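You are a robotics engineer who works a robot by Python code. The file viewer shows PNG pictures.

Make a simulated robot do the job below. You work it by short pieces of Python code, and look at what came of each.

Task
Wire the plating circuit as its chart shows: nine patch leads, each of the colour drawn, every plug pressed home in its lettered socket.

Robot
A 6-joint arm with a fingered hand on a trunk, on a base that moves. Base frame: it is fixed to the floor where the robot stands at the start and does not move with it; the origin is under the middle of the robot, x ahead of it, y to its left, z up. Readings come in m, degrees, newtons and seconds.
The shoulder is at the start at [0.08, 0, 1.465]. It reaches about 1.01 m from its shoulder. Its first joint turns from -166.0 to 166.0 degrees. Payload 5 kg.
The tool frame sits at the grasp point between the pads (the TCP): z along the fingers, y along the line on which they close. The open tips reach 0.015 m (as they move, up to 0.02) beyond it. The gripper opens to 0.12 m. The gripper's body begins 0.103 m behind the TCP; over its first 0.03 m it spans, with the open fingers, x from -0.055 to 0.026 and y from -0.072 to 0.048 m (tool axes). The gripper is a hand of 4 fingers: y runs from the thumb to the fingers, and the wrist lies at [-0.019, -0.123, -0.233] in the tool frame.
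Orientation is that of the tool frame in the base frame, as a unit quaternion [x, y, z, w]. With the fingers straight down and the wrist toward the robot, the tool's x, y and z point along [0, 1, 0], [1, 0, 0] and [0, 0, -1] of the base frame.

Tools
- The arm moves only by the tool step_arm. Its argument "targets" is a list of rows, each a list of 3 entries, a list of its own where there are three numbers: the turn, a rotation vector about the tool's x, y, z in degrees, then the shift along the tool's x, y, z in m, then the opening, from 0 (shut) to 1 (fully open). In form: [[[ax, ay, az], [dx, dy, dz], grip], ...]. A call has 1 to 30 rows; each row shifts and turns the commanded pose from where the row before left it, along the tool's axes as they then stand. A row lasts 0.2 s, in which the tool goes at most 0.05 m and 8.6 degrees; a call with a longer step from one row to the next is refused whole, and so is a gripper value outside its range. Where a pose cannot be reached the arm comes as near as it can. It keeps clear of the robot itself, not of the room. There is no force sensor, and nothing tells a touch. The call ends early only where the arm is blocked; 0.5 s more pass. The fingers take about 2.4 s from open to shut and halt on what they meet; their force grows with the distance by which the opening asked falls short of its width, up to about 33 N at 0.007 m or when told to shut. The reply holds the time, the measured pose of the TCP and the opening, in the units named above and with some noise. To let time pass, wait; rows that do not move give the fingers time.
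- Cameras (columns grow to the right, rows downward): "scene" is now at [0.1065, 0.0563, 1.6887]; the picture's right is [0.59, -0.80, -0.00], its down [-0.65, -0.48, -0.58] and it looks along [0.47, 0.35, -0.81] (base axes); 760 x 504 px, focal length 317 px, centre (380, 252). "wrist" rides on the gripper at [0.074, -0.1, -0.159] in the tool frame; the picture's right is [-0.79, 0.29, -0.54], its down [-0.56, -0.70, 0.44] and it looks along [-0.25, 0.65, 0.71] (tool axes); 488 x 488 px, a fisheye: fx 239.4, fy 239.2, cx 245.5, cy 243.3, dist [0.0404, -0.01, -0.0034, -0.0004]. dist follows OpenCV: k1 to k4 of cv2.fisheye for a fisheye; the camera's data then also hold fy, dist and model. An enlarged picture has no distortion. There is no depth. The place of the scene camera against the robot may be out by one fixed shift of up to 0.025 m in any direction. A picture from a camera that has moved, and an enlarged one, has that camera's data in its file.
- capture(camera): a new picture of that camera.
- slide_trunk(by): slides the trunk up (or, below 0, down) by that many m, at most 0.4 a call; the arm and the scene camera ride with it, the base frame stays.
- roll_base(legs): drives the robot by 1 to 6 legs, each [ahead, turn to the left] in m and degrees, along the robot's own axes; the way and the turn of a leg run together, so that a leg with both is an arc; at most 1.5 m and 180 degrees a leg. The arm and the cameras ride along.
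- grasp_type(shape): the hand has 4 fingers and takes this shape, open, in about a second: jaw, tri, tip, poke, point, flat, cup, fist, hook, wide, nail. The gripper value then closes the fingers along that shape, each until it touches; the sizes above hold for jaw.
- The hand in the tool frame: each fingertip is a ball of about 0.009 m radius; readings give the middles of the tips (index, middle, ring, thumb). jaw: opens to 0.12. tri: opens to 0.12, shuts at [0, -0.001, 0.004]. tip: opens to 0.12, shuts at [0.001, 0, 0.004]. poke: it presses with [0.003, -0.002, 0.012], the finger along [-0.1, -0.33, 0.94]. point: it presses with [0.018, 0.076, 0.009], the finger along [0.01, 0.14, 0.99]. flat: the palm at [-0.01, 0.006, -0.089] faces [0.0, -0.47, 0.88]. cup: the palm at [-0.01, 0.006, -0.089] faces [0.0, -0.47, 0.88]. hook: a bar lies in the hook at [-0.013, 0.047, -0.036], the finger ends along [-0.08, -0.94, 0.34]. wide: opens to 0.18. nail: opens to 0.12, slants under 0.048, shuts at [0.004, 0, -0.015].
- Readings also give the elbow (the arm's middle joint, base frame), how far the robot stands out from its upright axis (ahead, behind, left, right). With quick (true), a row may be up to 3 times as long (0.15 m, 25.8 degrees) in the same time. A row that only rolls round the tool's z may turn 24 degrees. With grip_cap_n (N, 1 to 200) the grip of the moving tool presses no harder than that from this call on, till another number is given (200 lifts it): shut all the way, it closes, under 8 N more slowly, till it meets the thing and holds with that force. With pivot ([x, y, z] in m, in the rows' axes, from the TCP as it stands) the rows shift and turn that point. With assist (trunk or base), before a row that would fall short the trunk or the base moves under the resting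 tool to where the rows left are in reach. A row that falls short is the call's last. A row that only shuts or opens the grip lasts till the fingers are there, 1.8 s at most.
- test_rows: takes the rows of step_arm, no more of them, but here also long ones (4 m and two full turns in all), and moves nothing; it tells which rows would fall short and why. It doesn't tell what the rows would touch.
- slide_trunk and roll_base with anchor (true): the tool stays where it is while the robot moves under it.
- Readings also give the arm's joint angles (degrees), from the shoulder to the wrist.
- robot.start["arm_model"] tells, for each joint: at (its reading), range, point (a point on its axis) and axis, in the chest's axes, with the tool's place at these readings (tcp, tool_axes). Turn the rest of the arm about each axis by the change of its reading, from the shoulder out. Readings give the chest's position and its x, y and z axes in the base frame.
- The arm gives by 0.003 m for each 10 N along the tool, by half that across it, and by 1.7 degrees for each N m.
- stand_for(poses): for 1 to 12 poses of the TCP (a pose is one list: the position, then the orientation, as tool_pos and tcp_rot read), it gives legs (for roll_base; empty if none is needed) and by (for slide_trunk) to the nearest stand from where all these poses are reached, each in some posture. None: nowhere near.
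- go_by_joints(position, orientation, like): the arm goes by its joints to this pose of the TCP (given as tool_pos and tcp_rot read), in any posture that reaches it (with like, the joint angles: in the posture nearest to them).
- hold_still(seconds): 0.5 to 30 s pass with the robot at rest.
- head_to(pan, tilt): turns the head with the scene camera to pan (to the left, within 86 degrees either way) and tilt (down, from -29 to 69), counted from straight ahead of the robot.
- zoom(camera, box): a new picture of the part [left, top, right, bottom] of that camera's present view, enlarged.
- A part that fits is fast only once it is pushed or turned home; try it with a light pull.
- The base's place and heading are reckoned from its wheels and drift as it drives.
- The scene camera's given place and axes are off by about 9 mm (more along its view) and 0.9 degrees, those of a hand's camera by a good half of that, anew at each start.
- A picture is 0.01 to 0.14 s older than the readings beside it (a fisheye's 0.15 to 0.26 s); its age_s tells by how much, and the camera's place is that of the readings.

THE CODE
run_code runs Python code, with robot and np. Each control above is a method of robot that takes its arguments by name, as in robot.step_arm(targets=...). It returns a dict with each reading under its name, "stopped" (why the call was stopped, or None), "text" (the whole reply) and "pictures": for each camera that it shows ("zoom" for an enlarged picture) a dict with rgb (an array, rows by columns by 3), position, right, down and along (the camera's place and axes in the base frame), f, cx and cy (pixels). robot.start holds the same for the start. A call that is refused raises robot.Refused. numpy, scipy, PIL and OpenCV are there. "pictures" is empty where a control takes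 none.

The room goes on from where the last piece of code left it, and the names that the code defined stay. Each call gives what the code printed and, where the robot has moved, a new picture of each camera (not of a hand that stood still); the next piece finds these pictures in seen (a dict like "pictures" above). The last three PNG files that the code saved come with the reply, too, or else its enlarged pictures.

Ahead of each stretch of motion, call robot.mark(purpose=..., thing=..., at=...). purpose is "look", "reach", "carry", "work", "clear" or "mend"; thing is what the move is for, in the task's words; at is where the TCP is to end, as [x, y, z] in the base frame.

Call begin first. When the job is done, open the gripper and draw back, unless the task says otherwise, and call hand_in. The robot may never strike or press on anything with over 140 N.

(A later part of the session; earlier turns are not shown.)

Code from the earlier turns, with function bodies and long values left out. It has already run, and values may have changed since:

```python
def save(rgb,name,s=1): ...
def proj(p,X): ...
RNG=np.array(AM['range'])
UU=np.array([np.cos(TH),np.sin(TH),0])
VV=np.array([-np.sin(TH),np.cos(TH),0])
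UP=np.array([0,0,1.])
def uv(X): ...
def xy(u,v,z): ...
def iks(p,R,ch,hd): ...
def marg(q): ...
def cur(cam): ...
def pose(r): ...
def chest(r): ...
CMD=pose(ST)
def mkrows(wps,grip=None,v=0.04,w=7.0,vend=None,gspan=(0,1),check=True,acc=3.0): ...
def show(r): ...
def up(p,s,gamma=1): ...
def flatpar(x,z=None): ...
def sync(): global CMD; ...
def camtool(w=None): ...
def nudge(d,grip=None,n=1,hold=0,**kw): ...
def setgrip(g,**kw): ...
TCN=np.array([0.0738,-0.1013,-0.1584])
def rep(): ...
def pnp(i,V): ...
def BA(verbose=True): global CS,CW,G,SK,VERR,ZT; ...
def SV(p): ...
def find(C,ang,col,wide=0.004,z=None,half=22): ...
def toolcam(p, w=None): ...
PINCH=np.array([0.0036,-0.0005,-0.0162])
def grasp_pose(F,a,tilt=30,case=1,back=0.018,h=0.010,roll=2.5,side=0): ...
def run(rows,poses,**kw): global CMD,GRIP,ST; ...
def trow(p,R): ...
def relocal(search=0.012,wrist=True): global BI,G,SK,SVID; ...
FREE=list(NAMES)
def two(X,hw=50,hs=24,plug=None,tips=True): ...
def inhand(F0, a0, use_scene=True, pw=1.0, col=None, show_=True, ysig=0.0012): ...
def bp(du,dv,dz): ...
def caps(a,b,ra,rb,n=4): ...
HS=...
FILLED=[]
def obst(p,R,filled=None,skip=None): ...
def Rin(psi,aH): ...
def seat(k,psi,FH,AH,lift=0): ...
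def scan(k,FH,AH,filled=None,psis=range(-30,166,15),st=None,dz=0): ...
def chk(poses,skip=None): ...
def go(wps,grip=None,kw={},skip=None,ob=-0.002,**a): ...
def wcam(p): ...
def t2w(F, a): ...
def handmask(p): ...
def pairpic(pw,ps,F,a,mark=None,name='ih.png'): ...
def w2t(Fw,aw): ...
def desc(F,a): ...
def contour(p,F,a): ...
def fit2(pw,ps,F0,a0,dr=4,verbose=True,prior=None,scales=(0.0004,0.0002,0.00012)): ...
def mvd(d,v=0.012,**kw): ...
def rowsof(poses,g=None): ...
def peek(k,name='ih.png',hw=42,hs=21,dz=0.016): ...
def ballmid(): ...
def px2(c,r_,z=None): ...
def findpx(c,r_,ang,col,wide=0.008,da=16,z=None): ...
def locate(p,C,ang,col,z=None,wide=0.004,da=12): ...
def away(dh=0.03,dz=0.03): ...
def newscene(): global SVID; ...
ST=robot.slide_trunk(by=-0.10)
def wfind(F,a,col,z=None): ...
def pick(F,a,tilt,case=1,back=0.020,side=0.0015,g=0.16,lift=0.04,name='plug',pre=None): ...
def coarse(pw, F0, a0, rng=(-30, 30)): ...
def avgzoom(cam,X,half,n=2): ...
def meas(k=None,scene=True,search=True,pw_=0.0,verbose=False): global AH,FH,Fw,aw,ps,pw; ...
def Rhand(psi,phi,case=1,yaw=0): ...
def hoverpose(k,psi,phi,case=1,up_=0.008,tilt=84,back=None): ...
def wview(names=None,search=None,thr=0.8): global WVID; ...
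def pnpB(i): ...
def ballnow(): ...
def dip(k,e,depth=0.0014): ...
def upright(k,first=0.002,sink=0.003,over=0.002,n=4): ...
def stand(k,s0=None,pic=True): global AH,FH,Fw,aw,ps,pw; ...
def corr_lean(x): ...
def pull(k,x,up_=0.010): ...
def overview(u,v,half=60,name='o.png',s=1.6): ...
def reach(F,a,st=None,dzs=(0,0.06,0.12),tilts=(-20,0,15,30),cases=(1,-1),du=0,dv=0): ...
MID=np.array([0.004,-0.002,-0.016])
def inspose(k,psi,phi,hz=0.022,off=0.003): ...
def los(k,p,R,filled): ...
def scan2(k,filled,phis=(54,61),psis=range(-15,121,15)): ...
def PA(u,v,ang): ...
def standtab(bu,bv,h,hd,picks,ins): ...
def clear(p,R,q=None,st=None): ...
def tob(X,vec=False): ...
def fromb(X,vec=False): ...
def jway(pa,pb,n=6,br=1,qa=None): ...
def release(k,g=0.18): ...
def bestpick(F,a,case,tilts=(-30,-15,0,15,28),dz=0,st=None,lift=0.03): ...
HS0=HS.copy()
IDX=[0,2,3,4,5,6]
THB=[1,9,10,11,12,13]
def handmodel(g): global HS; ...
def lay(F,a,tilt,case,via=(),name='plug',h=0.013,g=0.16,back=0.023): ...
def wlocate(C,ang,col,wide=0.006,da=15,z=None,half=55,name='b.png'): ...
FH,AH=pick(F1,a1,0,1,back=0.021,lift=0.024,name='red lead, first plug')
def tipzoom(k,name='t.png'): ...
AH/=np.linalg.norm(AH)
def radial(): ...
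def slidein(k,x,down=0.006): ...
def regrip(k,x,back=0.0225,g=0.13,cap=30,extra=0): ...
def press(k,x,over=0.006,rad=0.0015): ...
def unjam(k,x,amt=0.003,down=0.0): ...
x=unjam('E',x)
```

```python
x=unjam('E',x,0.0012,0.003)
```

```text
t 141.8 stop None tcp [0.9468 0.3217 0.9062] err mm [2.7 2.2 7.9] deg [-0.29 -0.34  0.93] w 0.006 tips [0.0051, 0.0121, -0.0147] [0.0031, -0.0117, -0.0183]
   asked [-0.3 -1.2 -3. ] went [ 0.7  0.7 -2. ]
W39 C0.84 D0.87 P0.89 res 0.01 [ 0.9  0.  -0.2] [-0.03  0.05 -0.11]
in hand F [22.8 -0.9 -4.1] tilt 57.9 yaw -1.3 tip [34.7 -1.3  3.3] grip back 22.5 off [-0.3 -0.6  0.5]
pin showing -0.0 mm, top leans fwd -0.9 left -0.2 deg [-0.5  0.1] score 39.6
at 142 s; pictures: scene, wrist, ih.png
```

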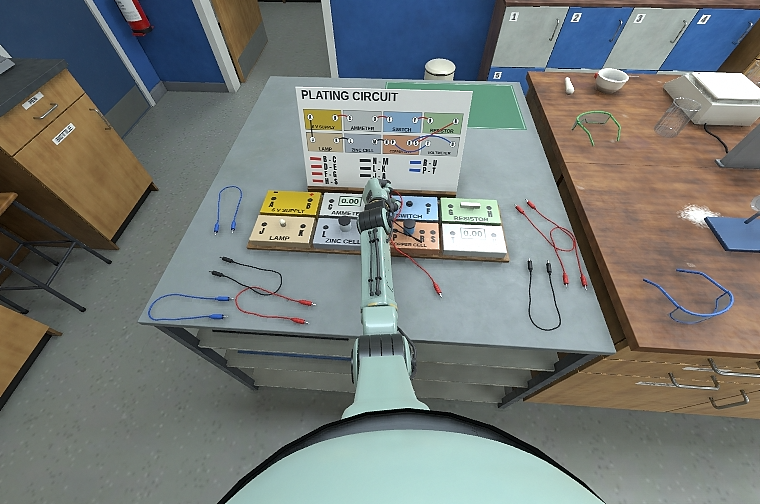

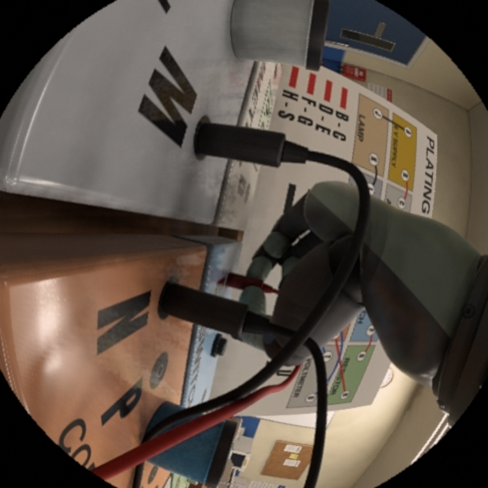

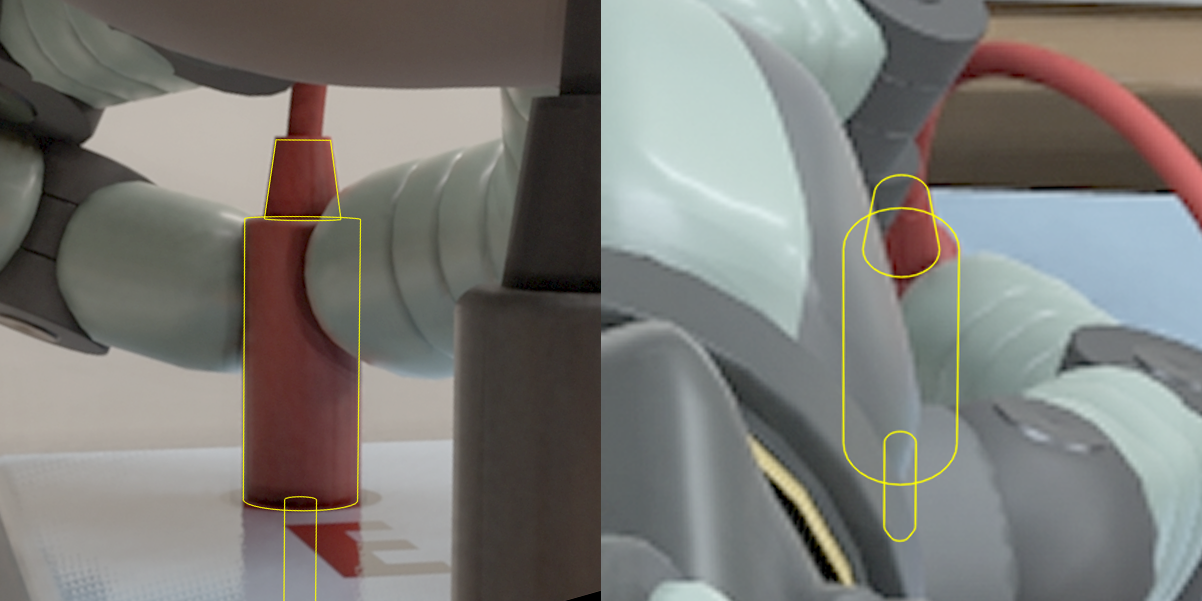

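```python
def pull(k):
    p_,R_=CMD;e=pose(ST)[0]-p_;c=e*np.array([.6,.6,0]);u0=max(e[2],0)
    poses=[(p_+c*.7+UP*u0*.7,R_),(p_+c+UP*(u0+.001),R_),(p_+c+UP*(u0+.003),R_),(p_+c+UP*(u0+.005),R_)]
    z0=pose(ST)[0][2];r=run(rowsof(poses),poses,grip_cap_n=2);print('hand rose %.1f'%((pose(r)[0][2]-z0)*1000));return stand(k,1)
x=pull('E')
F2,a2=findpx(438,290,-160,'r',0.008,20);print(bestpick(F2,a2,1,(-28,-15,0)))
```

```text
t 143.1 stop None tcp [0.9471 0.3202 0.9089] err mm [ 1.4 -0.6 -2.3] deg [ 0.12 -0.04  0.26] w 0.0064 tips [0.0055, 0.0138, -0.014] [0.0031, -0.0144, -0.0165]
hand rose 2.7
W40 C0.85 D0.86 P0.90 S0.95 res 0.07 [ 0.9 -0.   0.6] [ 0.01 -0.09  0.04]
in hand F [24.8 -0.  -2.1] tilt 59.4 yaw 0.8 tip [36.9  0.2  5. ] grip back 24.4 off [-0.4 -0.   0.7]
pin showing -0.2 mm, top leans fwd -0.7 left -2.5 deg [-0.1 -0.1] score 45.2
plug [0.6395 0.1853 0.8567] ang -157.0 score 28.0 shift [2.1 1.4 0. ]
(np.float64(-0.38608822842891755), -28)
at 143 s; pictures: scene, wrist, ih.png, a.png
```

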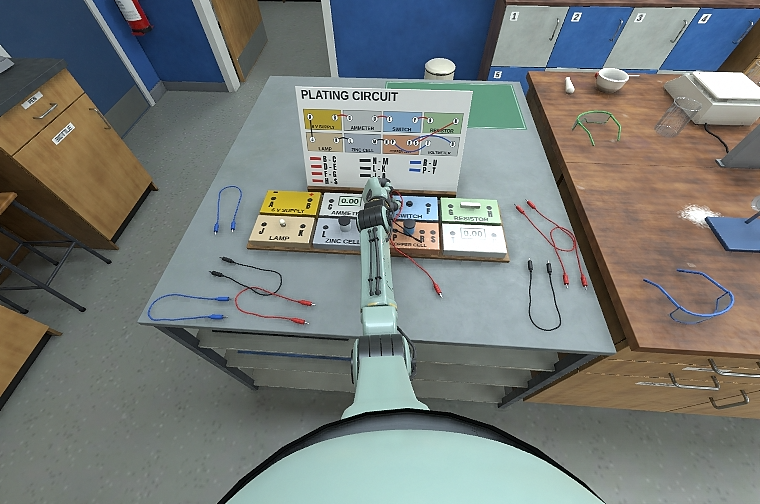

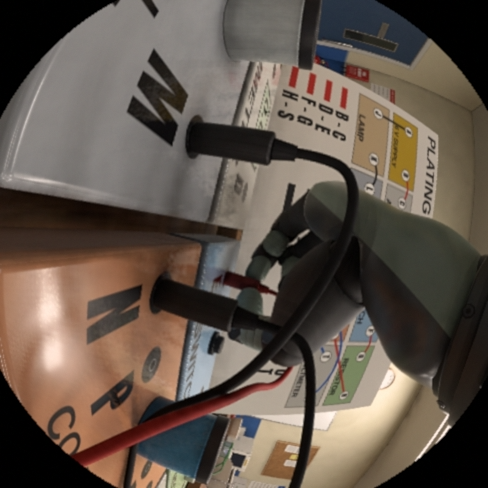

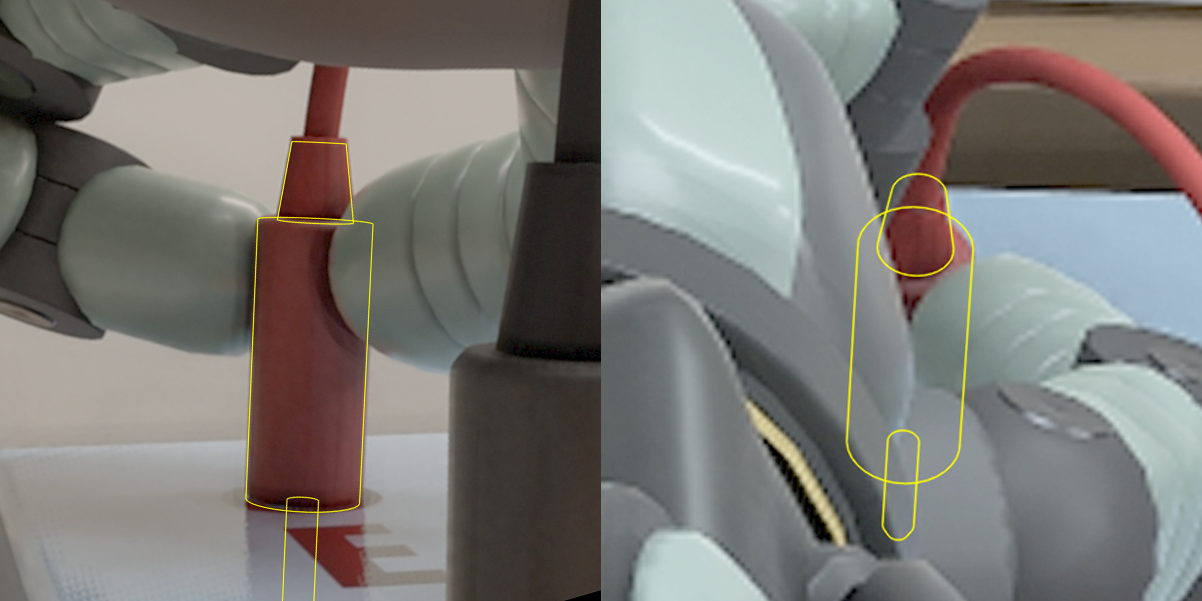

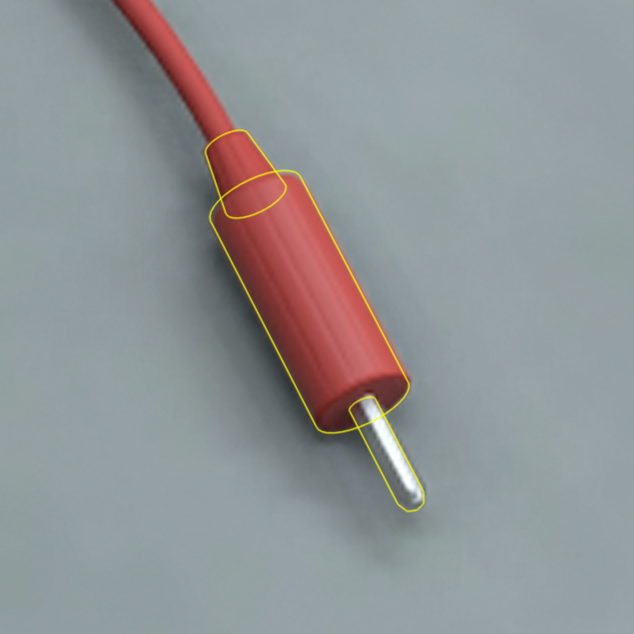

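```python
if 'E' not in FILLED: FILLED.append('E')
if 'E' in FREE: FREE.remove('E')
print(FILLED,FREE)
import inspect
```

```text
['N', 'M', 'E'] ['A', 'B', 'C', 'D', 'F', 'G', 'H', 'J', 'K', 'L', 'P', 'R', 'S', 'T', 'U']
save (rgb, name, s=1)
camR (p)
ray (p, uv)
proj (p, X)
tri (obs)
onz (p, uv, z)
ortho (ps, z, x0, x1, y0, y1, res=0.001, grid=0.1)
rotm (a, t)
fk (q, full=False)
ik (p, R, q, it=60)
zm (cam, u, v, h, w=None)
uv (X)
xy (u, v, z)
o2 (c, r)
Rpick (a, tilt=45, case=1)
Rins (psi, tilt=45, case=1)
Rz (d)
iks (p, R, ch, hd)
marg (q)
best (p, R, ch, hd)
table (bu, bv, h, hd)
ok (p, R, bu, bv, h, hd=0, br=1)
cur (cam)
look (cam, X, half, base=None)
patch (p, X, half=0.02, res=0.0002, e1=None, e2=None)
ringT (res, R=0.008)
findring (p, X, search=0.008, res=0.0002, Rs=(0.0072, 0.0076, 0.008, 0.0084))
orthoT (ps, z, u0, u1, v0, v1, res=0.001, grid=0.1)
camdir (p, X)
orth (R)
addview (i, cam, p)
sheet (ims, n=9, size=120)
least_squares (fun, x0, jac='2-point', bounds=(-inf, inf), method='trf', ftol=1e-08, xtol=1e-08, gtol=1e-08, x_scale=None, loss='linear', f_scale=1.0, diff_step=None, tr_solver=None, tr_options=None, jac_sparsity=None, max_nfev=None, verbose=0, args=(), kwargs=None, callback=None, workers=None)
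grid (g)
corr (P, R, c)
BA (verbose=True)
fix (p, ve=None)
remap (c, r_, z)
pose (r)
chest (r)
dense (wps, blend=0.45, n=40)
jpath (ps, st=None, dz=0)
clear (p, R, q=None, st=None)
mkrows (wps, grip=None, v=0.04, w=7.0, vend=None, gspan=(0, 1), check=True, acc=3.0)
show (r)
run (rows, poses, **kw)
go (wps, grip=None, kw={}, skip=None, ob=-0.002, **a)
sight (vid, cam, names, search=0.006, thr=0.85, half=None, verbose=True, tag=None)
circ (im, p, X, r, col, s=1)
tipsW (r=None)
up (p, s, gamma=1)
pair (X, vs='S2', vw='W2', half=0.035, res=0.0002)
plugpolys (p, F, a, pin=True)
drawplug (im, p, F, a, s=1, col=(255, 255, 0))
colmask (rgb, col)
fitflat (p, C, ang, col, z=None, wide=0.006)
crop (p, F, a, s=2, h=None)
minimize (fun, x0, args=(), method=None, jac=None, hess=None, hessp=None, bounds=None, constraints=(), tol=None, callback=None, options=None)
contour (p, F, a)
gradims (p, sig)
escore (p, gr, F, a, occ=None)
refine (views, par, x0, step, prior=None, scales=(0.0008, 0.00035, 0.0002), occs=None)
flatpar (x, z=None)
locate (p, C, ang, col, z=None, wide=0.004, da=12)
sync ()
grasp_pose (F, a, tilt=30, case=1, back=0.018, h=0.01, roll=2.5, side=0)
two (X, hw=50, hs=24, plug=None, tips=True)
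camtool (w=None)
nudge (d, grip=None, n=1, hold=0, **kw)
setgrip (g, **kw)
rep ()
pnp (i, V)
pnpB (i)
SV (p)
find (C, ang, col, wide=0.004, z=None, half=22)
toolcam (p, w=None)
trow (p, R)
relocal (search=0.012, wrist=True)
mv (X, vec=False)
inhand (F0, a0, use_scene=True, pw=1.0, col=None, show_=True, ysig=0.0012)
bp (du, dv, dz)
f_ (p)
caps (a, b, ra, rb, n=4)
obst (p, R, filled=None, skip=None)
Rin (psi, aH)
seat (k, psi, FH, AH, lift=0)
scan (k, FH, AH, filled=None, psis=range(-30, 166, 15), st=None, dz=0)
chk (poses, skip=None)
wview (names=None, search=None, thr=0.8)
wcam (p)
t2w (F, a)
handmask (p)
fit2 (pw, ps, F0, a0, dr=4, verbose=True, prior=None, scales=(0.0004, 0.0002, 0.00012))
pairpic (pw, ps, F, a, mark=None, name='ih.png')
w2t (Fw, aw)
desc (F, a)
avgzoom (cam, X, half, n=2)
mvd (d, v=0.012, **kw)
meas (k=None, scene=True, search=True, pw_=0.0, verbose=False)
upright (k, first=0.002, sink=0.003, over=0.002, n=4)
rowsof (poses, g=None)
peek (k, name='ih.png', hw=42, hs=21, dz=0.016)
ballmid ()
px2 (c, r_, z=None)
findpx (c, r_, ang, col, wide=0.008, da=16, z=None)
away (dh=0.03, dz=0.03)
newscene ()
wfind (F, a, col, z=None)
pick (F, a, tilt, case=1, back=0.02, side=0.0015, g=0.16, lift=0.04, name='plug', pre=None)
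coarse (pw, F0, a0, rng=(-30, 30))
Rhand (psi, phi, case=1, yaw=0)
hoverpose (k, psi, phi, case=1, up_=0.008, tilt=84, back=None)
ballnow ()
dip (k, e, depth=0.0014)
stand (k, s0=None, pic=True)
corr_lean (x)
regrip (k, x, back=0.0225, g=0.13, cap=30, extra=0)
pull (k)
overview (u, v, half=60, name='o.png', s=1.6)
reach (F, a, st=None, dzs=(0, 0.06, 0.12), tilts=(-20, 0, 15, 30), cases=(1, -1), du=0, dv=0)
inspose (k, psi, phi, hz=0.022, off=0.003)
los (k, p, R, filled)
scan2 (k, filled, phis=(54, 61), psis=range(-15, 121, 15))
PA (u, v, ang)
standtab (bu, bv, h, hd, picks, ins)
tob (X, vec=False)
fromb (X, vec=False)
jway (pa, pb, n=6, br=1, qa=None)
bestpick (F, a, case, tilts=(-30, -15, 0, 15, 28), dz=0, st=None, lift=0.03)
handmodel (g)
lay (F, a, tilt, case, via=(), name='plug', h=0.013, g=0.16, back=0.023)
wlocate (C, ang, col, wide=0.006, da=15, z=None, half=55, name='b.png')
tipzoom (k, name='t.png')
radial ()
slidein (k, x, down=0.006)
press (k, x, over=0.006, rad=0.0015)
unjam (k, x, amt=0.003, down=0.0)
at 143 s; pictures: none, as the robot has not moved
```

```python
p=robot.capture(camera='scene')['pictures']['scene'];save(up(p,2,.85),'s.png')
q=overview(0.72,0.27,75)
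print(uv(F2),np.degrees(np.arctan2(a2@VV,a2@UU)), uv(chest(ST)[0]),chest(ST)[1])
reach(F2,a2,tilts=(-30,-15,0,15,28),dzs=(0,0.05,0.1,0.14))
scan2('D',list('NME'))
```

```text
[0.6395 0.1853 0.8567] -156.95328603612188 [0.0941 0.2981 1.4135] 15.211903919035798
case 1 dz 0 t-30:4/4 [  33   21   48 -111 -141]  t-15:-1/-1 [  29   27   39 -116 -133]  t0:-4/-4 [  25   33   31 -119 -126]  t15:-3/-3 [  22   43   23 -118 -122]  t28:-
case 1 dz 0.05 t-30:9/9 [  33   22   46 -106 -148]  t-15:6/6 [  29   27   37 -109 -138]  t0:4/4 [  25   35   29 -111 -131]  t15:-  t28:-
case 1 dz 0.1 t-30:16/16 [  33   24   44  -99 -155]  t-15:14/14 [  29   30   35 -101 -145]  t0:11/17 [  25   40   27  -98 -138]  t15:-  t28:-
case 1 dz 0.14 t-30:23/10 [  33   27   44  -92 -162]  t-15:19/21 [  29   34   35  -92 -151]  t0:-  t15:-  t28:-
case -1 dz 0 t-30:8/8 [ 10  -9 -25 -59  76]  t-15:14/14 [  6  -2 -30 -76  69]  t0:20/21 [  3   5 -36 -89  62]  t15:16/16 [  0  12 -42 -99  55]  t28:10/10 [  -2   18  -48 -105   51]
case -1 dz 0.05 t-30:8/8 [ 10  -9 -27 -52  80]  t-15:14/14 [  6  -3 -31 -69  73]  t0:20/21 [  3   4 -36 -83  67]  t15:22/22 [  0  11 -42 -93  61]  t28:16/16 [ -2  18 -47 -99  57]
case -1 dz 0.1 t-30:9/9 [ 10  -8 -31 -44  86]  t-15:14/14 [  6  -2 -33 -62  78]  t0:21/21 [  3   4 -37 -76  72]  t15:26/29 [  0  12 -42 -86  67]  t28:22/22 [ -2  20 -46 -93  64]
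case -1 dz 0.14 t-30:10/10 [ 10  -6 -35 -39  91]  t-15:15/15 [  6  -1 -36 -56  83]  t0:22/22 [  3   5 -39 -70  77]  t15:26/30 [  0  13 -42 -81  72]  t28:28/28 [ -2  22 -46 -87  70]
D 54 -15:[zinc 39 b12 c3 L71] 0:[zinc 28 b12 c7 L46] 15:[zinc 23 b12 c15 L16] 30:[zinc 22 b12 c25 L0] 45:[M 19 b12 c35 L12] 60:[M 17 b12 c43 L0] 75:[M 19 b12 c52 L22] 90:[E 11 b12 c60 L0] 105:[cu -1 b12 c55 L2]
D 61 -15:[zinc 39 b4 c2 L71] 0:[zinc 26 b4 c7 L46] 15:[zinc 18 b4 c15 L16] 30:[zinc 14 b6 c26 L0] 45:[zinc 12 b11 c36 L12] 60:[M 9 b11 c44 L0] 75:[M 7 b11 c52 L22] 90:[M 10 b5 c61 L0] 105:[cu -2 b4 c55 L0]
at 143 s; pictures: s.png, o.png
```

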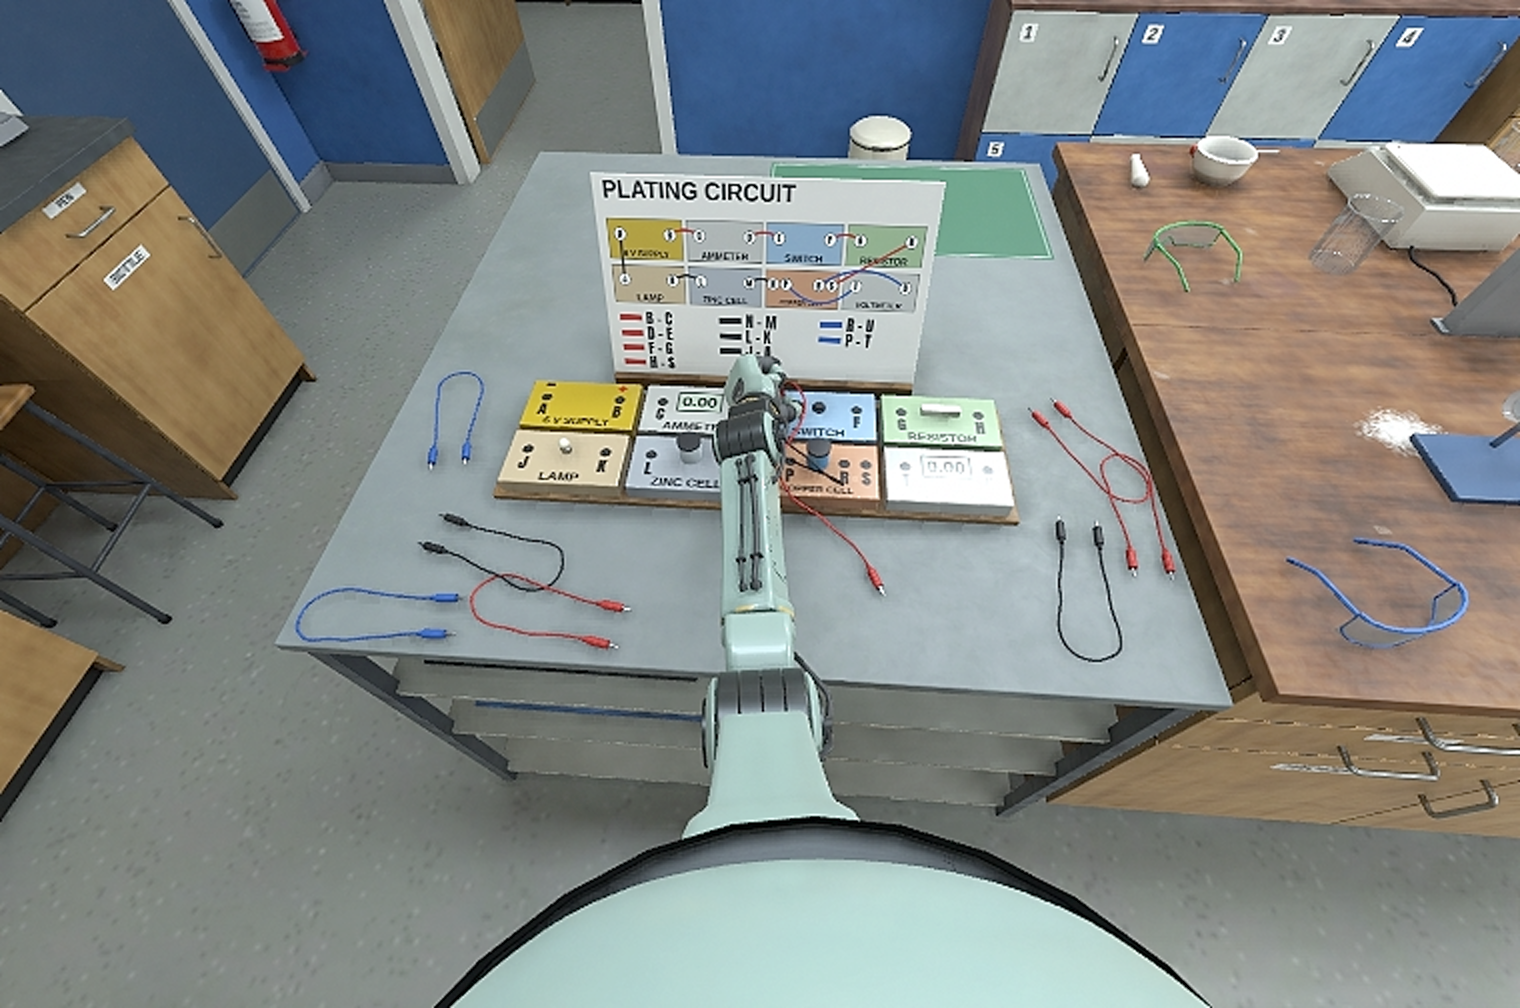

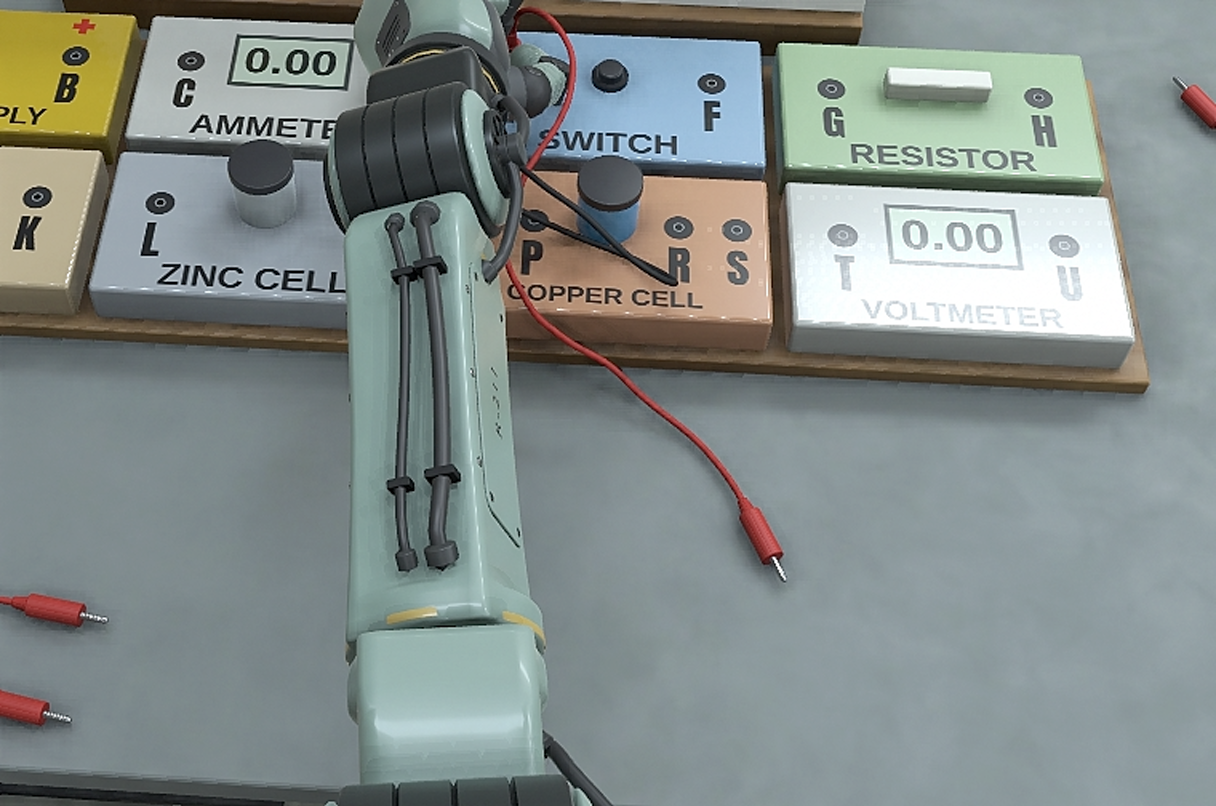

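```python
print(np.round(ST['joint angles']),RNG.T)
ch,hd=chest(ST)
for dz in (0,0.04,0.06,0.08,0.1):
    o=[]
    for ps_ in (30,45,60,75):
        for up_ in (0.022,0.07):
            q=iks(*inspose('D',ps_,58,hz=up_),ch+dz*UP,hd);o.append('%d:%s'%(ps_,'%.0f'%marg(q[1]) if q else '-'))
    print(dz,o,bestpick(F2,a2,1,dz=dz),iks(*inspose('D',45,58),ch+dz*UP,hd)[1].round() if iks(*inspose('D',45,58),ch+dz*UP,hd) else None)
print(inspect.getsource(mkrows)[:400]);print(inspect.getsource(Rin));print(HS0.round(3),IDX,THB,PINCH,MID,TCN)
```

```text
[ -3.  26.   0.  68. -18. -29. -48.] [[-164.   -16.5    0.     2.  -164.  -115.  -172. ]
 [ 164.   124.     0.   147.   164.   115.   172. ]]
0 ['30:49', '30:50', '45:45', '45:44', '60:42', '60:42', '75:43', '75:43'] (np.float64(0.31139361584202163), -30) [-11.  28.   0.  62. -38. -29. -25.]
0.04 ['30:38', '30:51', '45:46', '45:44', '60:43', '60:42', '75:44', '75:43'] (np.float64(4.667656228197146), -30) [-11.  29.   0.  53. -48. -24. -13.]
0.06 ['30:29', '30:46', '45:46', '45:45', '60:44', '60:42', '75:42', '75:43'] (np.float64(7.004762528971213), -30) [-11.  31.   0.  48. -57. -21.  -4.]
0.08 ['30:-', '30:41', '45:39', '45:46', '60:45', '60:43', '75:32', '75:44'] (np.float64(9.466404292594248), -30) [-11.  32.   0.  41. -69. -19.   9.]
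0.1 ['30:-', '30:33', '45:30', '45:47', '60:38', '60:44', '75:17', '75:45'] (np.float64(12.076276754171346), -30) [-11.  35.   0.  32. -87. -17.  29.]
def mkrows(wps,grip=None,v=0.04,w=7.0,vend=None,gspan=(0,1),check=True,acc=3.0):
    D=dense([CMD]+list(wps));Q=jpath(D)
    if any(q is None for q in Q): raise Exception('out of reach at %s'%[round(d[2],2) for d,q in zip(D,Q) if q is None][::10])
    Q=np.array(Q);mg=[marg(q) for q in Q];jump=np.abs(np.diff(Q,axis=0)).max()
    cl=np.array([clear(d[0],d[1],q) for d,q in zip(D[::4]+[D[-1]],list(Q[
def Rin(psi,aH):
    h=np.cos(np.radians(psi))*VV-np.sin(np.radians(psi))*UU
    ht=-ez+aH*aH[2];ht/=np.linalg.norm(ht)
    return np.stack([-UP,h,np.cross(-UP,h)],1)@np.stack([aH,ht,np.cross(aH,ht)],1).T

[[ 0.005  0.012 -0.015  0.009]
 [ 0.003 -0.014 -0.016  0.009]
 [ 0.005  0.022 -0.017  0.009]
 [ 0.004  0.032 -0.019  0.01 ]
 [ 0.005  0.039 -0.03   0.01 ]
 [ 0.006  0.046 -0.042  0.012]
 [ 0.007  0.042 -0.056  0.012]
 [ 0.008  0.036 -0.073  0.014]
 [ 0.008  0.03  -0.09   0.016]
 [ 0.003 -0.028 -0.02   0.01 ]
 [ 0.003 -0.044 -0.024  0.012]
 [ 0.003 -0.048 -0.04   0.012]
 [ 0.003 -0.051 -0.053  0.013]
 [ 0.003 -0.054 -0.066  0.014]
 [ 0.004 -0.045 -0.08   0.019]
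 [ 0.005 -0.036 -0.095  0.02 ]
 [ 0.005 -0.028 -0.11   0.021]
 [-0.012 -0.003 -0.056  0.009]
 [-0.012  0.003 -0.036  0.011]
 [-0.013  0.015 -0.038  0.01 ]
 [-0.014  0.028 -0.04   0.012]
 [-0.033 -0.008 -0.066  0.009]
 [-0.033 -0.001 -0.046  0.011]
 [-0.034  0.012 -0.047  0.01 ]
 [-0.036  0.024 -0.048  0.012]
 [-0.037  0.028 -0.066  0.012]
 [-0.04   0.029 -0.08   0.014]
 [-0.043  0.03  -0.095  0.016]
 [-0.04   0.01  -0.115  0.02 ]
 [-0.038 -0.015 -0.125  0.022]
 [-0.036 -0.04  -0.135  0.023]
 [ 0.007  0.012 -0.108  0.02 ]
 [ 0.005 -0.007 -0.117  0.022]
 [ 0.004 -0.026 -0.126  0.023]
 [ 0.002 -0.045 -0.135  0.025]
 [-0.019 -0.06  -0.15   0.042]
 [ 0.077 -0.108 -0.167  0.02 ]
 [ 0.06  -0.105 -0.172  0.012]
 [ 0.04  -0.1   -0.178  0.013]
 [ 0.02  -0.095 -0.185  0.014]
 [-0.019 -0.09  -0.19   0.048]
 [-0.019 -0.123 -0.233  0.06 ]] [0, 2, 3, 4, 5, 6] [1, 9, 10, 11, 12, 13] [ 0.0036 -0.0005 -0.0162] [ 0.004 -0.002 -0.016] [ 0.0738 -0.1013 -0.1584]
at 143 s; pictures: none, as the robot has not moved
```

```python
p,R,h=release('E');handmodel(0.18)
go([(p+h*0.010+UP*0.018,R),(p+h*0.035+UP*0.035,R)],0.16,skip='E',v=0.03)
robot.mark(purpose='reach',thing='second plug of the red lead D-E',at=grasp_pose(F2,a2,-30,1)[0].tolist())
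ST=robot.slide_trunk(by=0.06);show(ST);sync();newscene()
q=overview(0.75,0.27,75)
F2,a2=findpx(*proj(SV(cur('scene')),F2-a2*0.014),-157,'r',0.008,16)
print(bestpick(F2,a2,1))
```

```text
t 144.6 stop None tcp [0.9457 0.3186 0.9113] err mm [ 0.  -2.2  0.1] deg [ 0.12 -0.04  0.26] w 0.0227 tips [0.0035, 0.0206, -0.0148] [0.0031, -0.0204, -0.0175]
plan: rows 5 margin 39 jump 0 min|j6| 29 clear [0.018 0.031 0.017] qend [ -6.  23.   0.  79. -19. -38. -48.]
nearest obstacle N 20
t 146.0 stop None tcp [0.921  0.3447 0.9459] err mm [ 0.3  1.7 -0.4] deg [ 0. -0.  0.] w 0.0198 tips [0.004, 0.0194, -0.0146] [0.0032, -0.0196, -0.0162]
t 147.3 stop None tcp [0.9204 0.3437 1.0056] err mm [-0.3  0.6 59.3] deg [ 0. -0.  0.] w 0.0198 tips [0.004, 0.0194, -0.0146] [0.0032, -0.0196, -0.0162]
S41 13 [ 0.1  0.  -0.1] [ 0.01 -0.   -0.  ]
plug [0.6397 0.1853 0.8567] ang -157.0 score 27.3 shift [0.3 0.1 0. ]
(np.float64(7.125987941249505), -30)
at 147 s; pictures: scene, wrist, o.png, a.png
```

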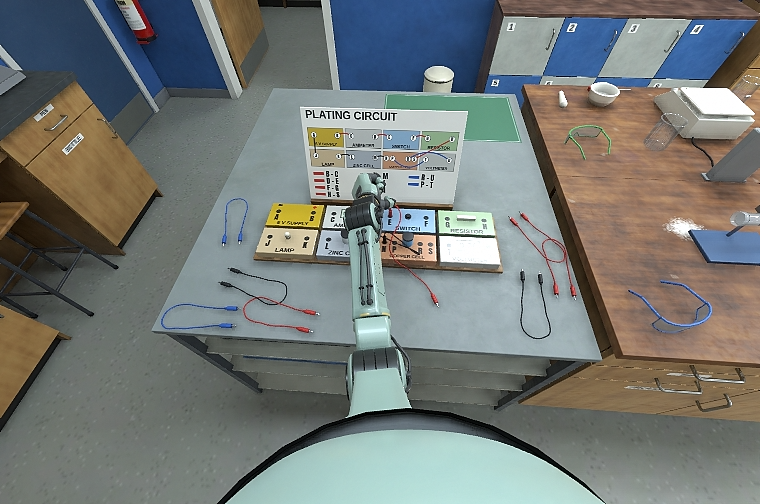

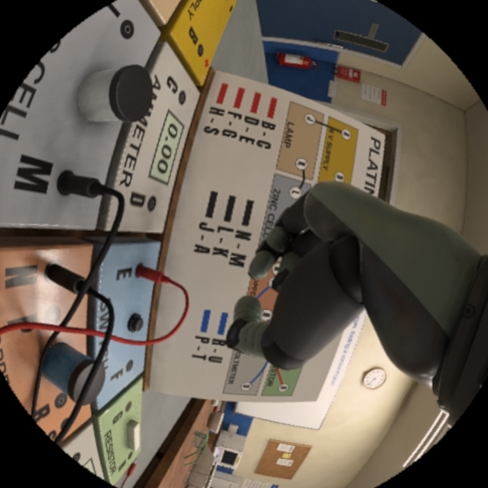

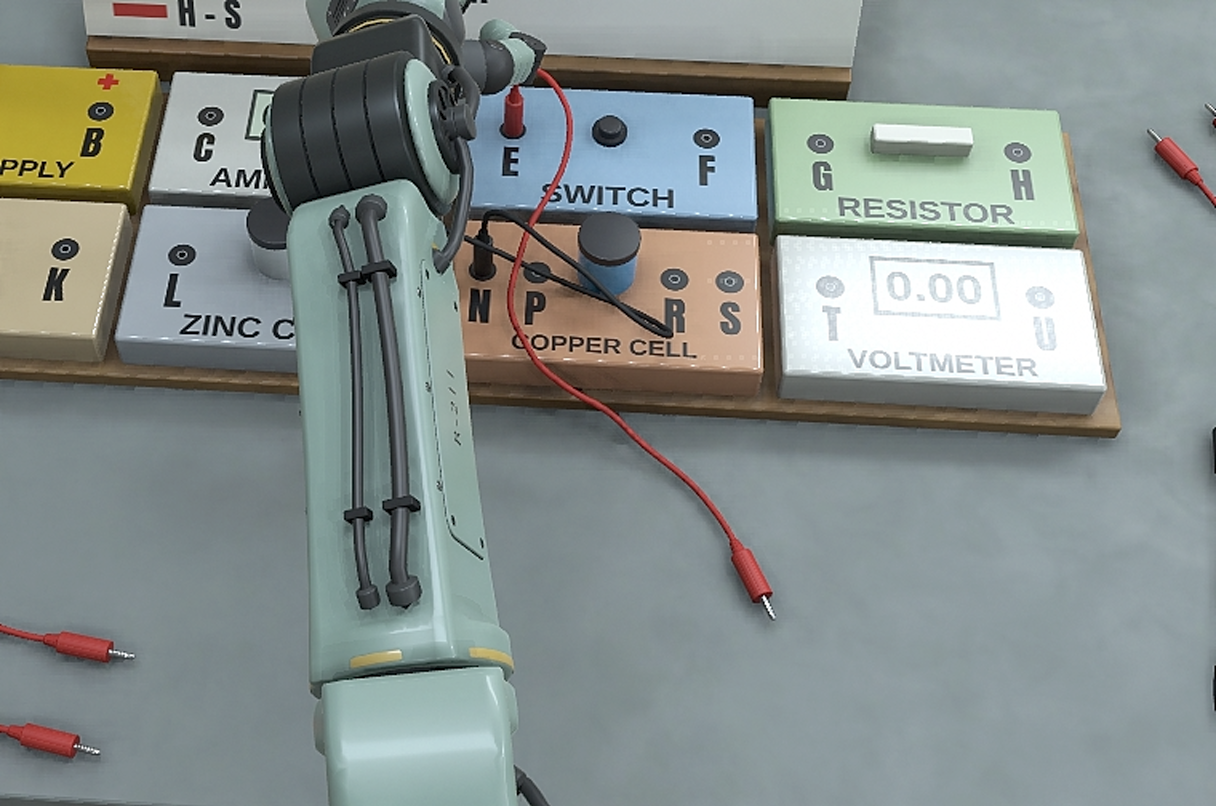

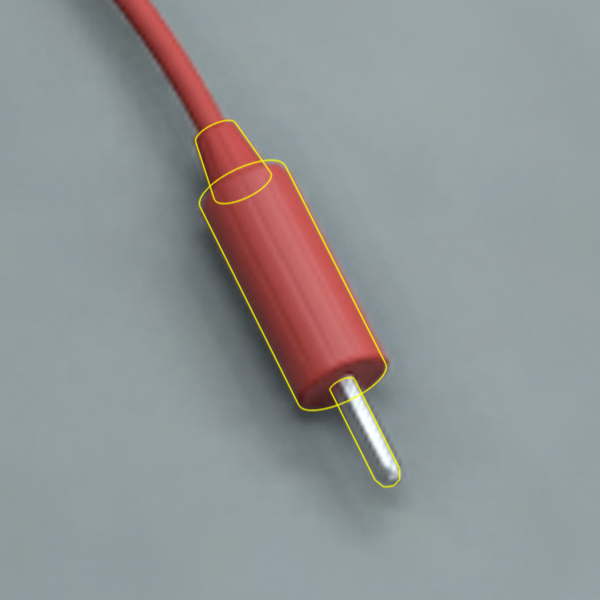

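```python
handmodel(0.16)
pg,Rg=grasp_pose(F2,a2,-30,1,back=0.021,roll=1.2)
W=jway(CMD,(pg+UP*0.075,Rg),n=5)
for w in W:print(uv(w[0]).round(3),np.round(clear(*w),3))
rows,poses=mkrows(W+[(pg+UP*0.03,Rg)],0.16,w=8,v=0.045);chk(poses)
for p_,R_ in poses[::2]:print(uv(p_).round(3),(HS[:,:3]@R_.T+p_)[:,2].min().round(3))
```

```text
[0.877 0.268 0.947] [0.047 0.098 0.05 ]
[0.824 0.225 0.906] [0.004 0.145 0.01 ]
[0.769 0.206 0.888] [-0.008  0.2   -0.001]
[0.718 0.2   0.895] [0.042 0.26  0.044]
[0.669 0.199 0.924] [0.076 0.314 0.075]
plan: rows 16 margin 4 jump 0 min|j6| 37 clear [-0.007  0.057 -0.002] qend [  33.   21.    0.   72.   46. -107. -145.]
Traceback (most recent call last):
  File "code99", line 6, in <module>
    rows,poses=mkrows(W+[(pg+UP*0.03,Rg)],0.16,w=8,v=0.045);chk(poses)
               ~~~~~~^^^^^^^^^^^^^^^^^^^^^^^^^^^^^^^^^^^^^^
  File "code16", line 58, in mkrows
    if check and (min(mg)<1 or jump>25 or cl[0]<0.0 or cl[1]<0.005): raise Exception('bad plan')
                                                                     ^^^^^^^^^^^^^^^^^^^^^^^^^^^
Exception: bad plan
at 147 s; pictures: none, as the robot has not moved
```

```python
def jarc(pb,n=5,zs=None,pa=None,br=1):
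    pa=pa or CMD;W=jway(pa,pb,n=n,br=br);out=[]
    for i,(p_,R_) in enumerate(W):
        s=(i+1)/n;p2=pa[0]+(pb[0]-pa[0])*s
        if zs is not None and zs[i] is not None:p2[2]=zs[i]
        out.append((p2,R_))
    return out
W=jarc((pg+UP*0.075,Rg),5,[1.0,0.995,0.98,0.955,None])
rows,poses=mkrows(W+[(pg+UP*0.03,Rg)],0.16,w=8,v=0.045);print(chk(poses))
for p_,R_ in poses[::2]:print(uv(p_).round(3),(HS[:,:3]@R_.T+p_)[:,2].min().round(3))
robot.mark(purpose='reach',thing='second plug of the red lead D-E',at=pg.tolist())
run(rows,poses);sync();wview();F2,a2=wfind(F2,a2,'r')
```

```text
plan: rows 16 margin 4 jump 1 min|j6| 37 clear [0.031 0.057 0.03 ] qend [  33.   21.    0.   72.   46. -107. -145.]
nearest obstacle N 53
0.0529979878103259
[0.917 0.342 1.005] 1.009
[0.889 0.325 1.002] 1.005
[0.842 0.299 0.997] 0.997
[0.797 0.272 0.988] 0.989
[0.754 0.248 0.972] 0.977
[0.716 0.226 0.952] 0.961
[0.68  0.205 0.93 ] 0.941
[0.669 0.199 0.886] 0.897
t 150.8 stop None tcp [0.6675 0.1986 0.8799] err mm [-1.5 -0.1  1.1] deg [ 0.04 -0.01 -0.1 ] w 0.0198 tips [0.004, 0.0194, -0.0146] [0.0032, -0.0196, -0.0162]
W42 F0.94 G0.94 R0.94 S0.94 T0.94 res 0.03 [2.7 1.5 0.2] [ 0.05  0.21 -0.17]
wrist fit shift [ 0.2 -1.7 -0. ] dang 0.5 score 31.5
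at 151 s; pictures: scene, wrist, b.png
```

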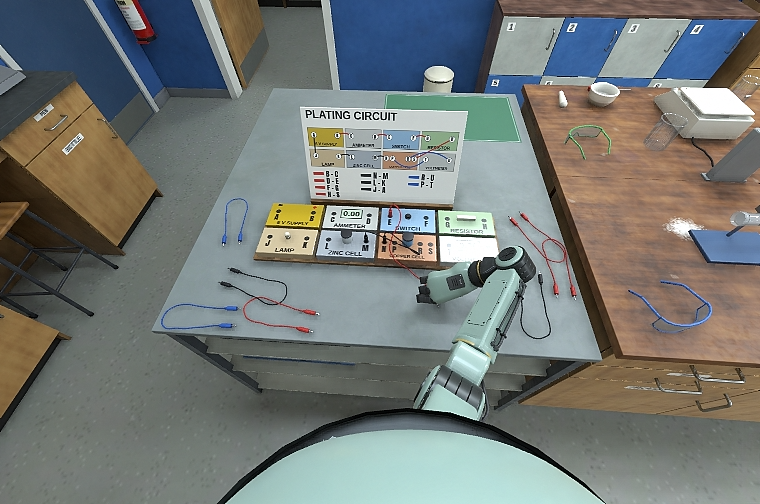

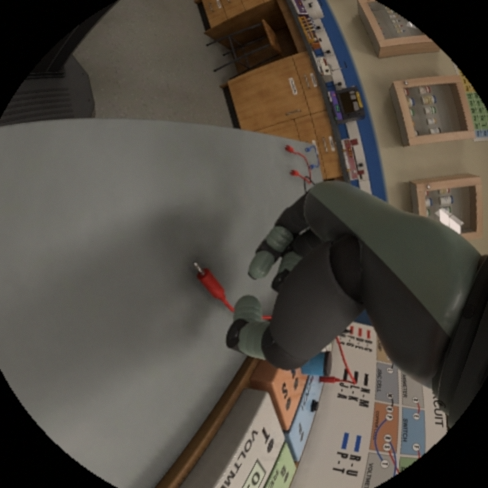

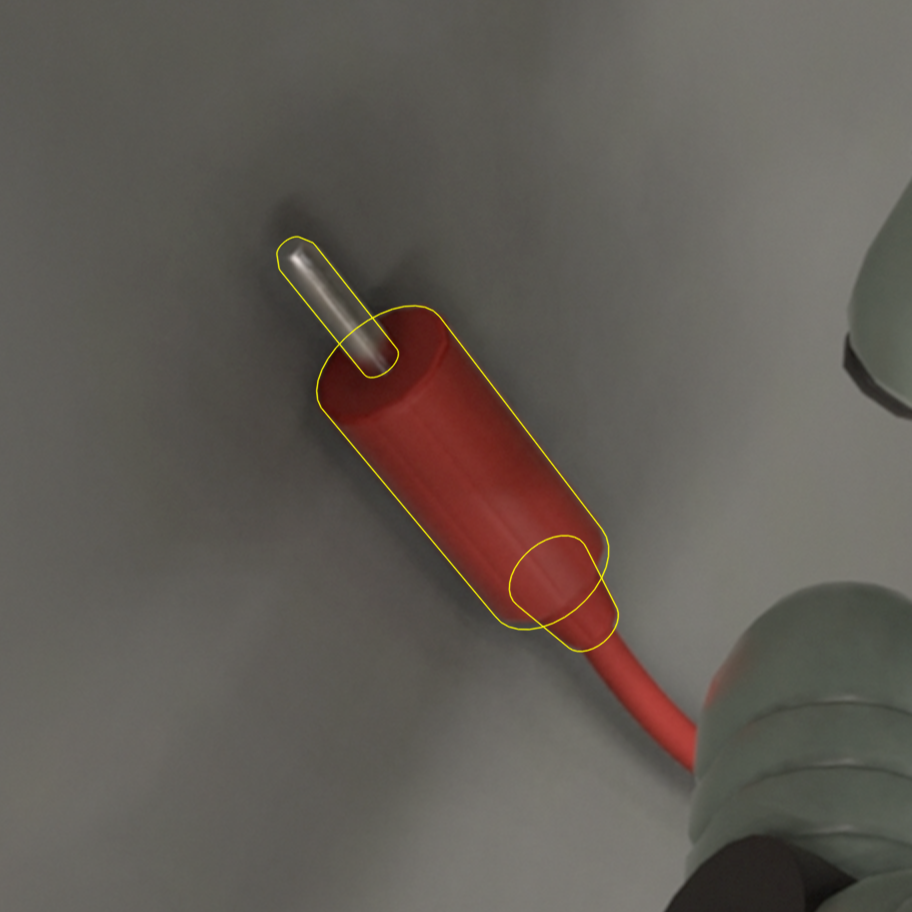

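```python
def toread(F,a):
    Fh,ah=w2t(F,a);p,R=pose(ST);e=CMD[0]-p
    Fr=p+R@Fh;ar=R@ah;print('reading frame shift',(uv(Fr-F)*1000).round(1));Fr[2]=F[2];ar[2]=0;return Fr,ar/np.linalg.norm(ar)
Fr,ar=toread(F2,a2)
FH,AH=pick((Fr+F2)/2,ar,-30,1,back=0.021,lift=0.024,name='second plug of the red lead D-E');handmodel(0)
Fw,aw=t2w(FH,AH);two(Fw)
```

```text
reading frame shift [-1.2 -1.8 -1.9]
plan: rows 5 margin 8 jump 0 min|j6| 103 clear [ 0.     0.314 -0.002] qend [  33.   22.    0.   66.   45. -103. -149.]
nearest obstacle cu 140
t 152.0 stop None tcp [0.6691 0.1972 0.8498] err mm [ 1.3 -0.5  2.2] deg [-0.04 -0.07 -0.07] w 0.0198 tips [0.0035, 0.0199, -0.0145] [0.0032, -0.0196, -0.0162]
tips above table [10.  10.9] mid-plug [1.  1.7 4.7]
t 152.7 stop None tcp [0.6687 0.1973 0.8497] err mm [ 0.9 -0.4  2.1] deg [ 0.03  0.07 -0.08] w 0.01 tips [0.0052, 0.0134, -0.0155] [0.003, -0.0149, -0.0157]
t 153.7 stop None tcp [0.6693 0.1983 0.8717] err mm [1.4 0.6 0.1] deg [ 0.14  0.1  -0.11] w 0.0064 tips [0.0057, 0.0117, -0.0147] [0.0033, -0.0137, -0.0163]
tip gap 25.6
at 154 s; pictures: scene, wrist, two.png
```

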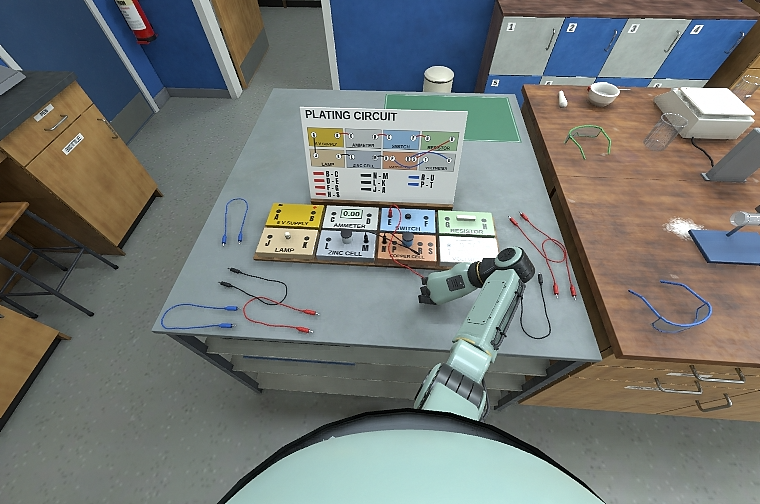

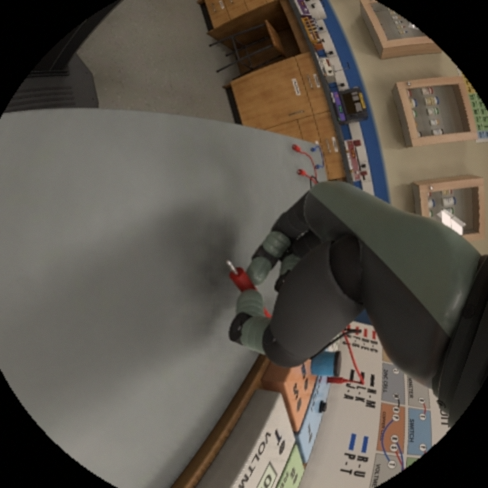

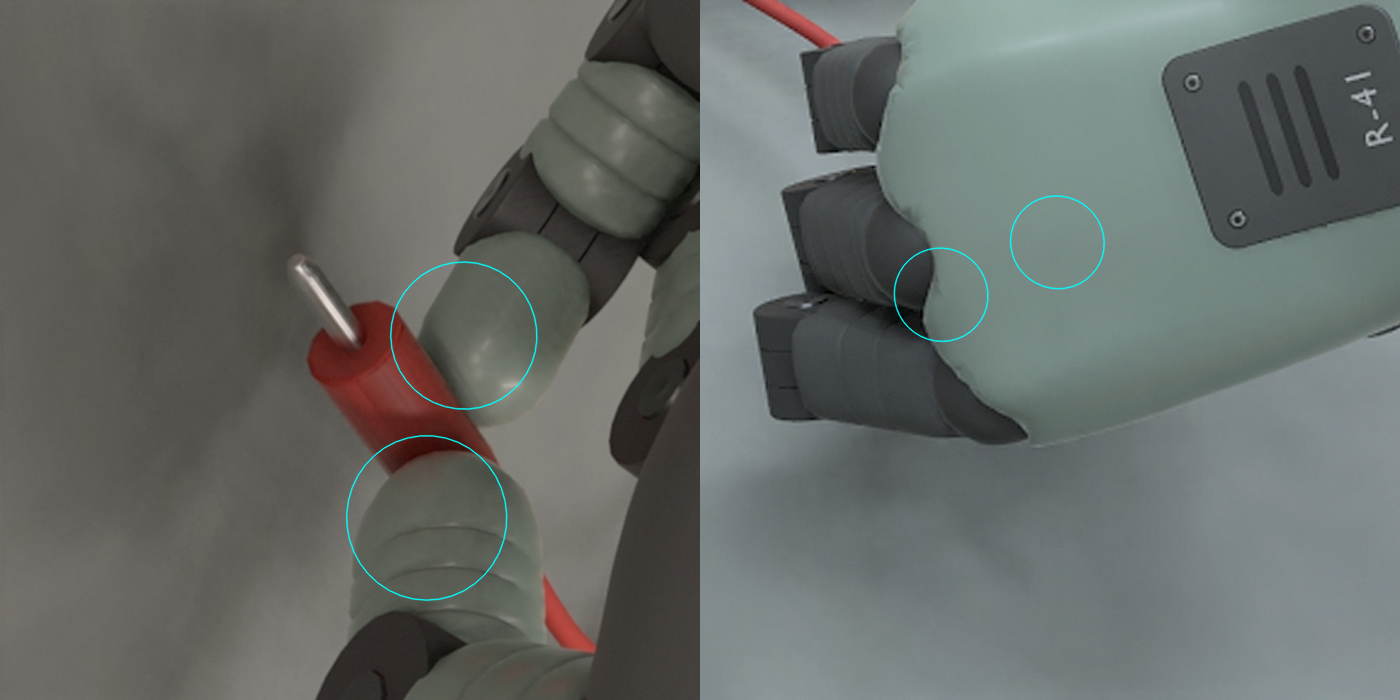

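```python
def jpos(pb,pos,pa=None,br=1):
    # joint-space turns, chosen places (table u,v,z) on the way
    pa=pa or CMD;n=len(pos)+1;W=jway(pa,pb,n=n,br=br)
    return [(xy(*q),w[1]) for q,w in zip(pos,W)]+[pb]
ph,Rh=hoverpose('D',45,58,tilt=86,up_=0.009)
print(uv(ph))
W=jpos((ph+UP*0.045,Rh),[(0.685,0.235,0.925),(0.72,0.29,0.965),(0.775,0.345,0.99),(0.85,0.385,0.995)])
rows,poses=mkrows(W+[(ph,Rh)],v=0.03,w=6.5);print(chk(poses))
robot.mark(purpose='carry',thing='second plug of the red lead D-E to socket D',at=ph.tolist())
run(rows,poses);newscene();e=meas('D')
```

```text
[0.9571 0.386  0.9269]
plan: rows 21 margin 9 jump 1 min|j6| 24 clear [0.024 0.026 0.022] qend [-10.  32.   0.  51. -39. -24. -26.]
nearest obstacle E 28
0.027953873170702064
t 158.4 stop None tcp [0.9585 0.3854 0.9287] err mm [ 1.4 -0.6  1.8] deg [-0.37  0.25  0.1 ] w 0.0053 tips [0.0063, 0.0113, -0.0143] [0.003, -0.0143, -0.0162]
S43 13 [ 0.1 -0.1  0.1] [-0.   -0.01 -0.  ]
W44 B0.95 D0.91 G0.94 L0.94 P0.94 res 0.11 [ 0.2 -0.6 -0.4] [-0.07  0.03  0.03]
in hand F [ 25.3  -4.5 -21.6] tilt 125.6 yaw -4.7 tip [ 36.6  -5.7 -29.7] grip back 20.6 off [ 3.9 -1.3  5.6]
ball-socket mm [-12.4  10.   23.9] axis [-0.709  0.595 -0.378] lean 67.8
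at 158 s; pictures: scene, wrist, ih.png
```

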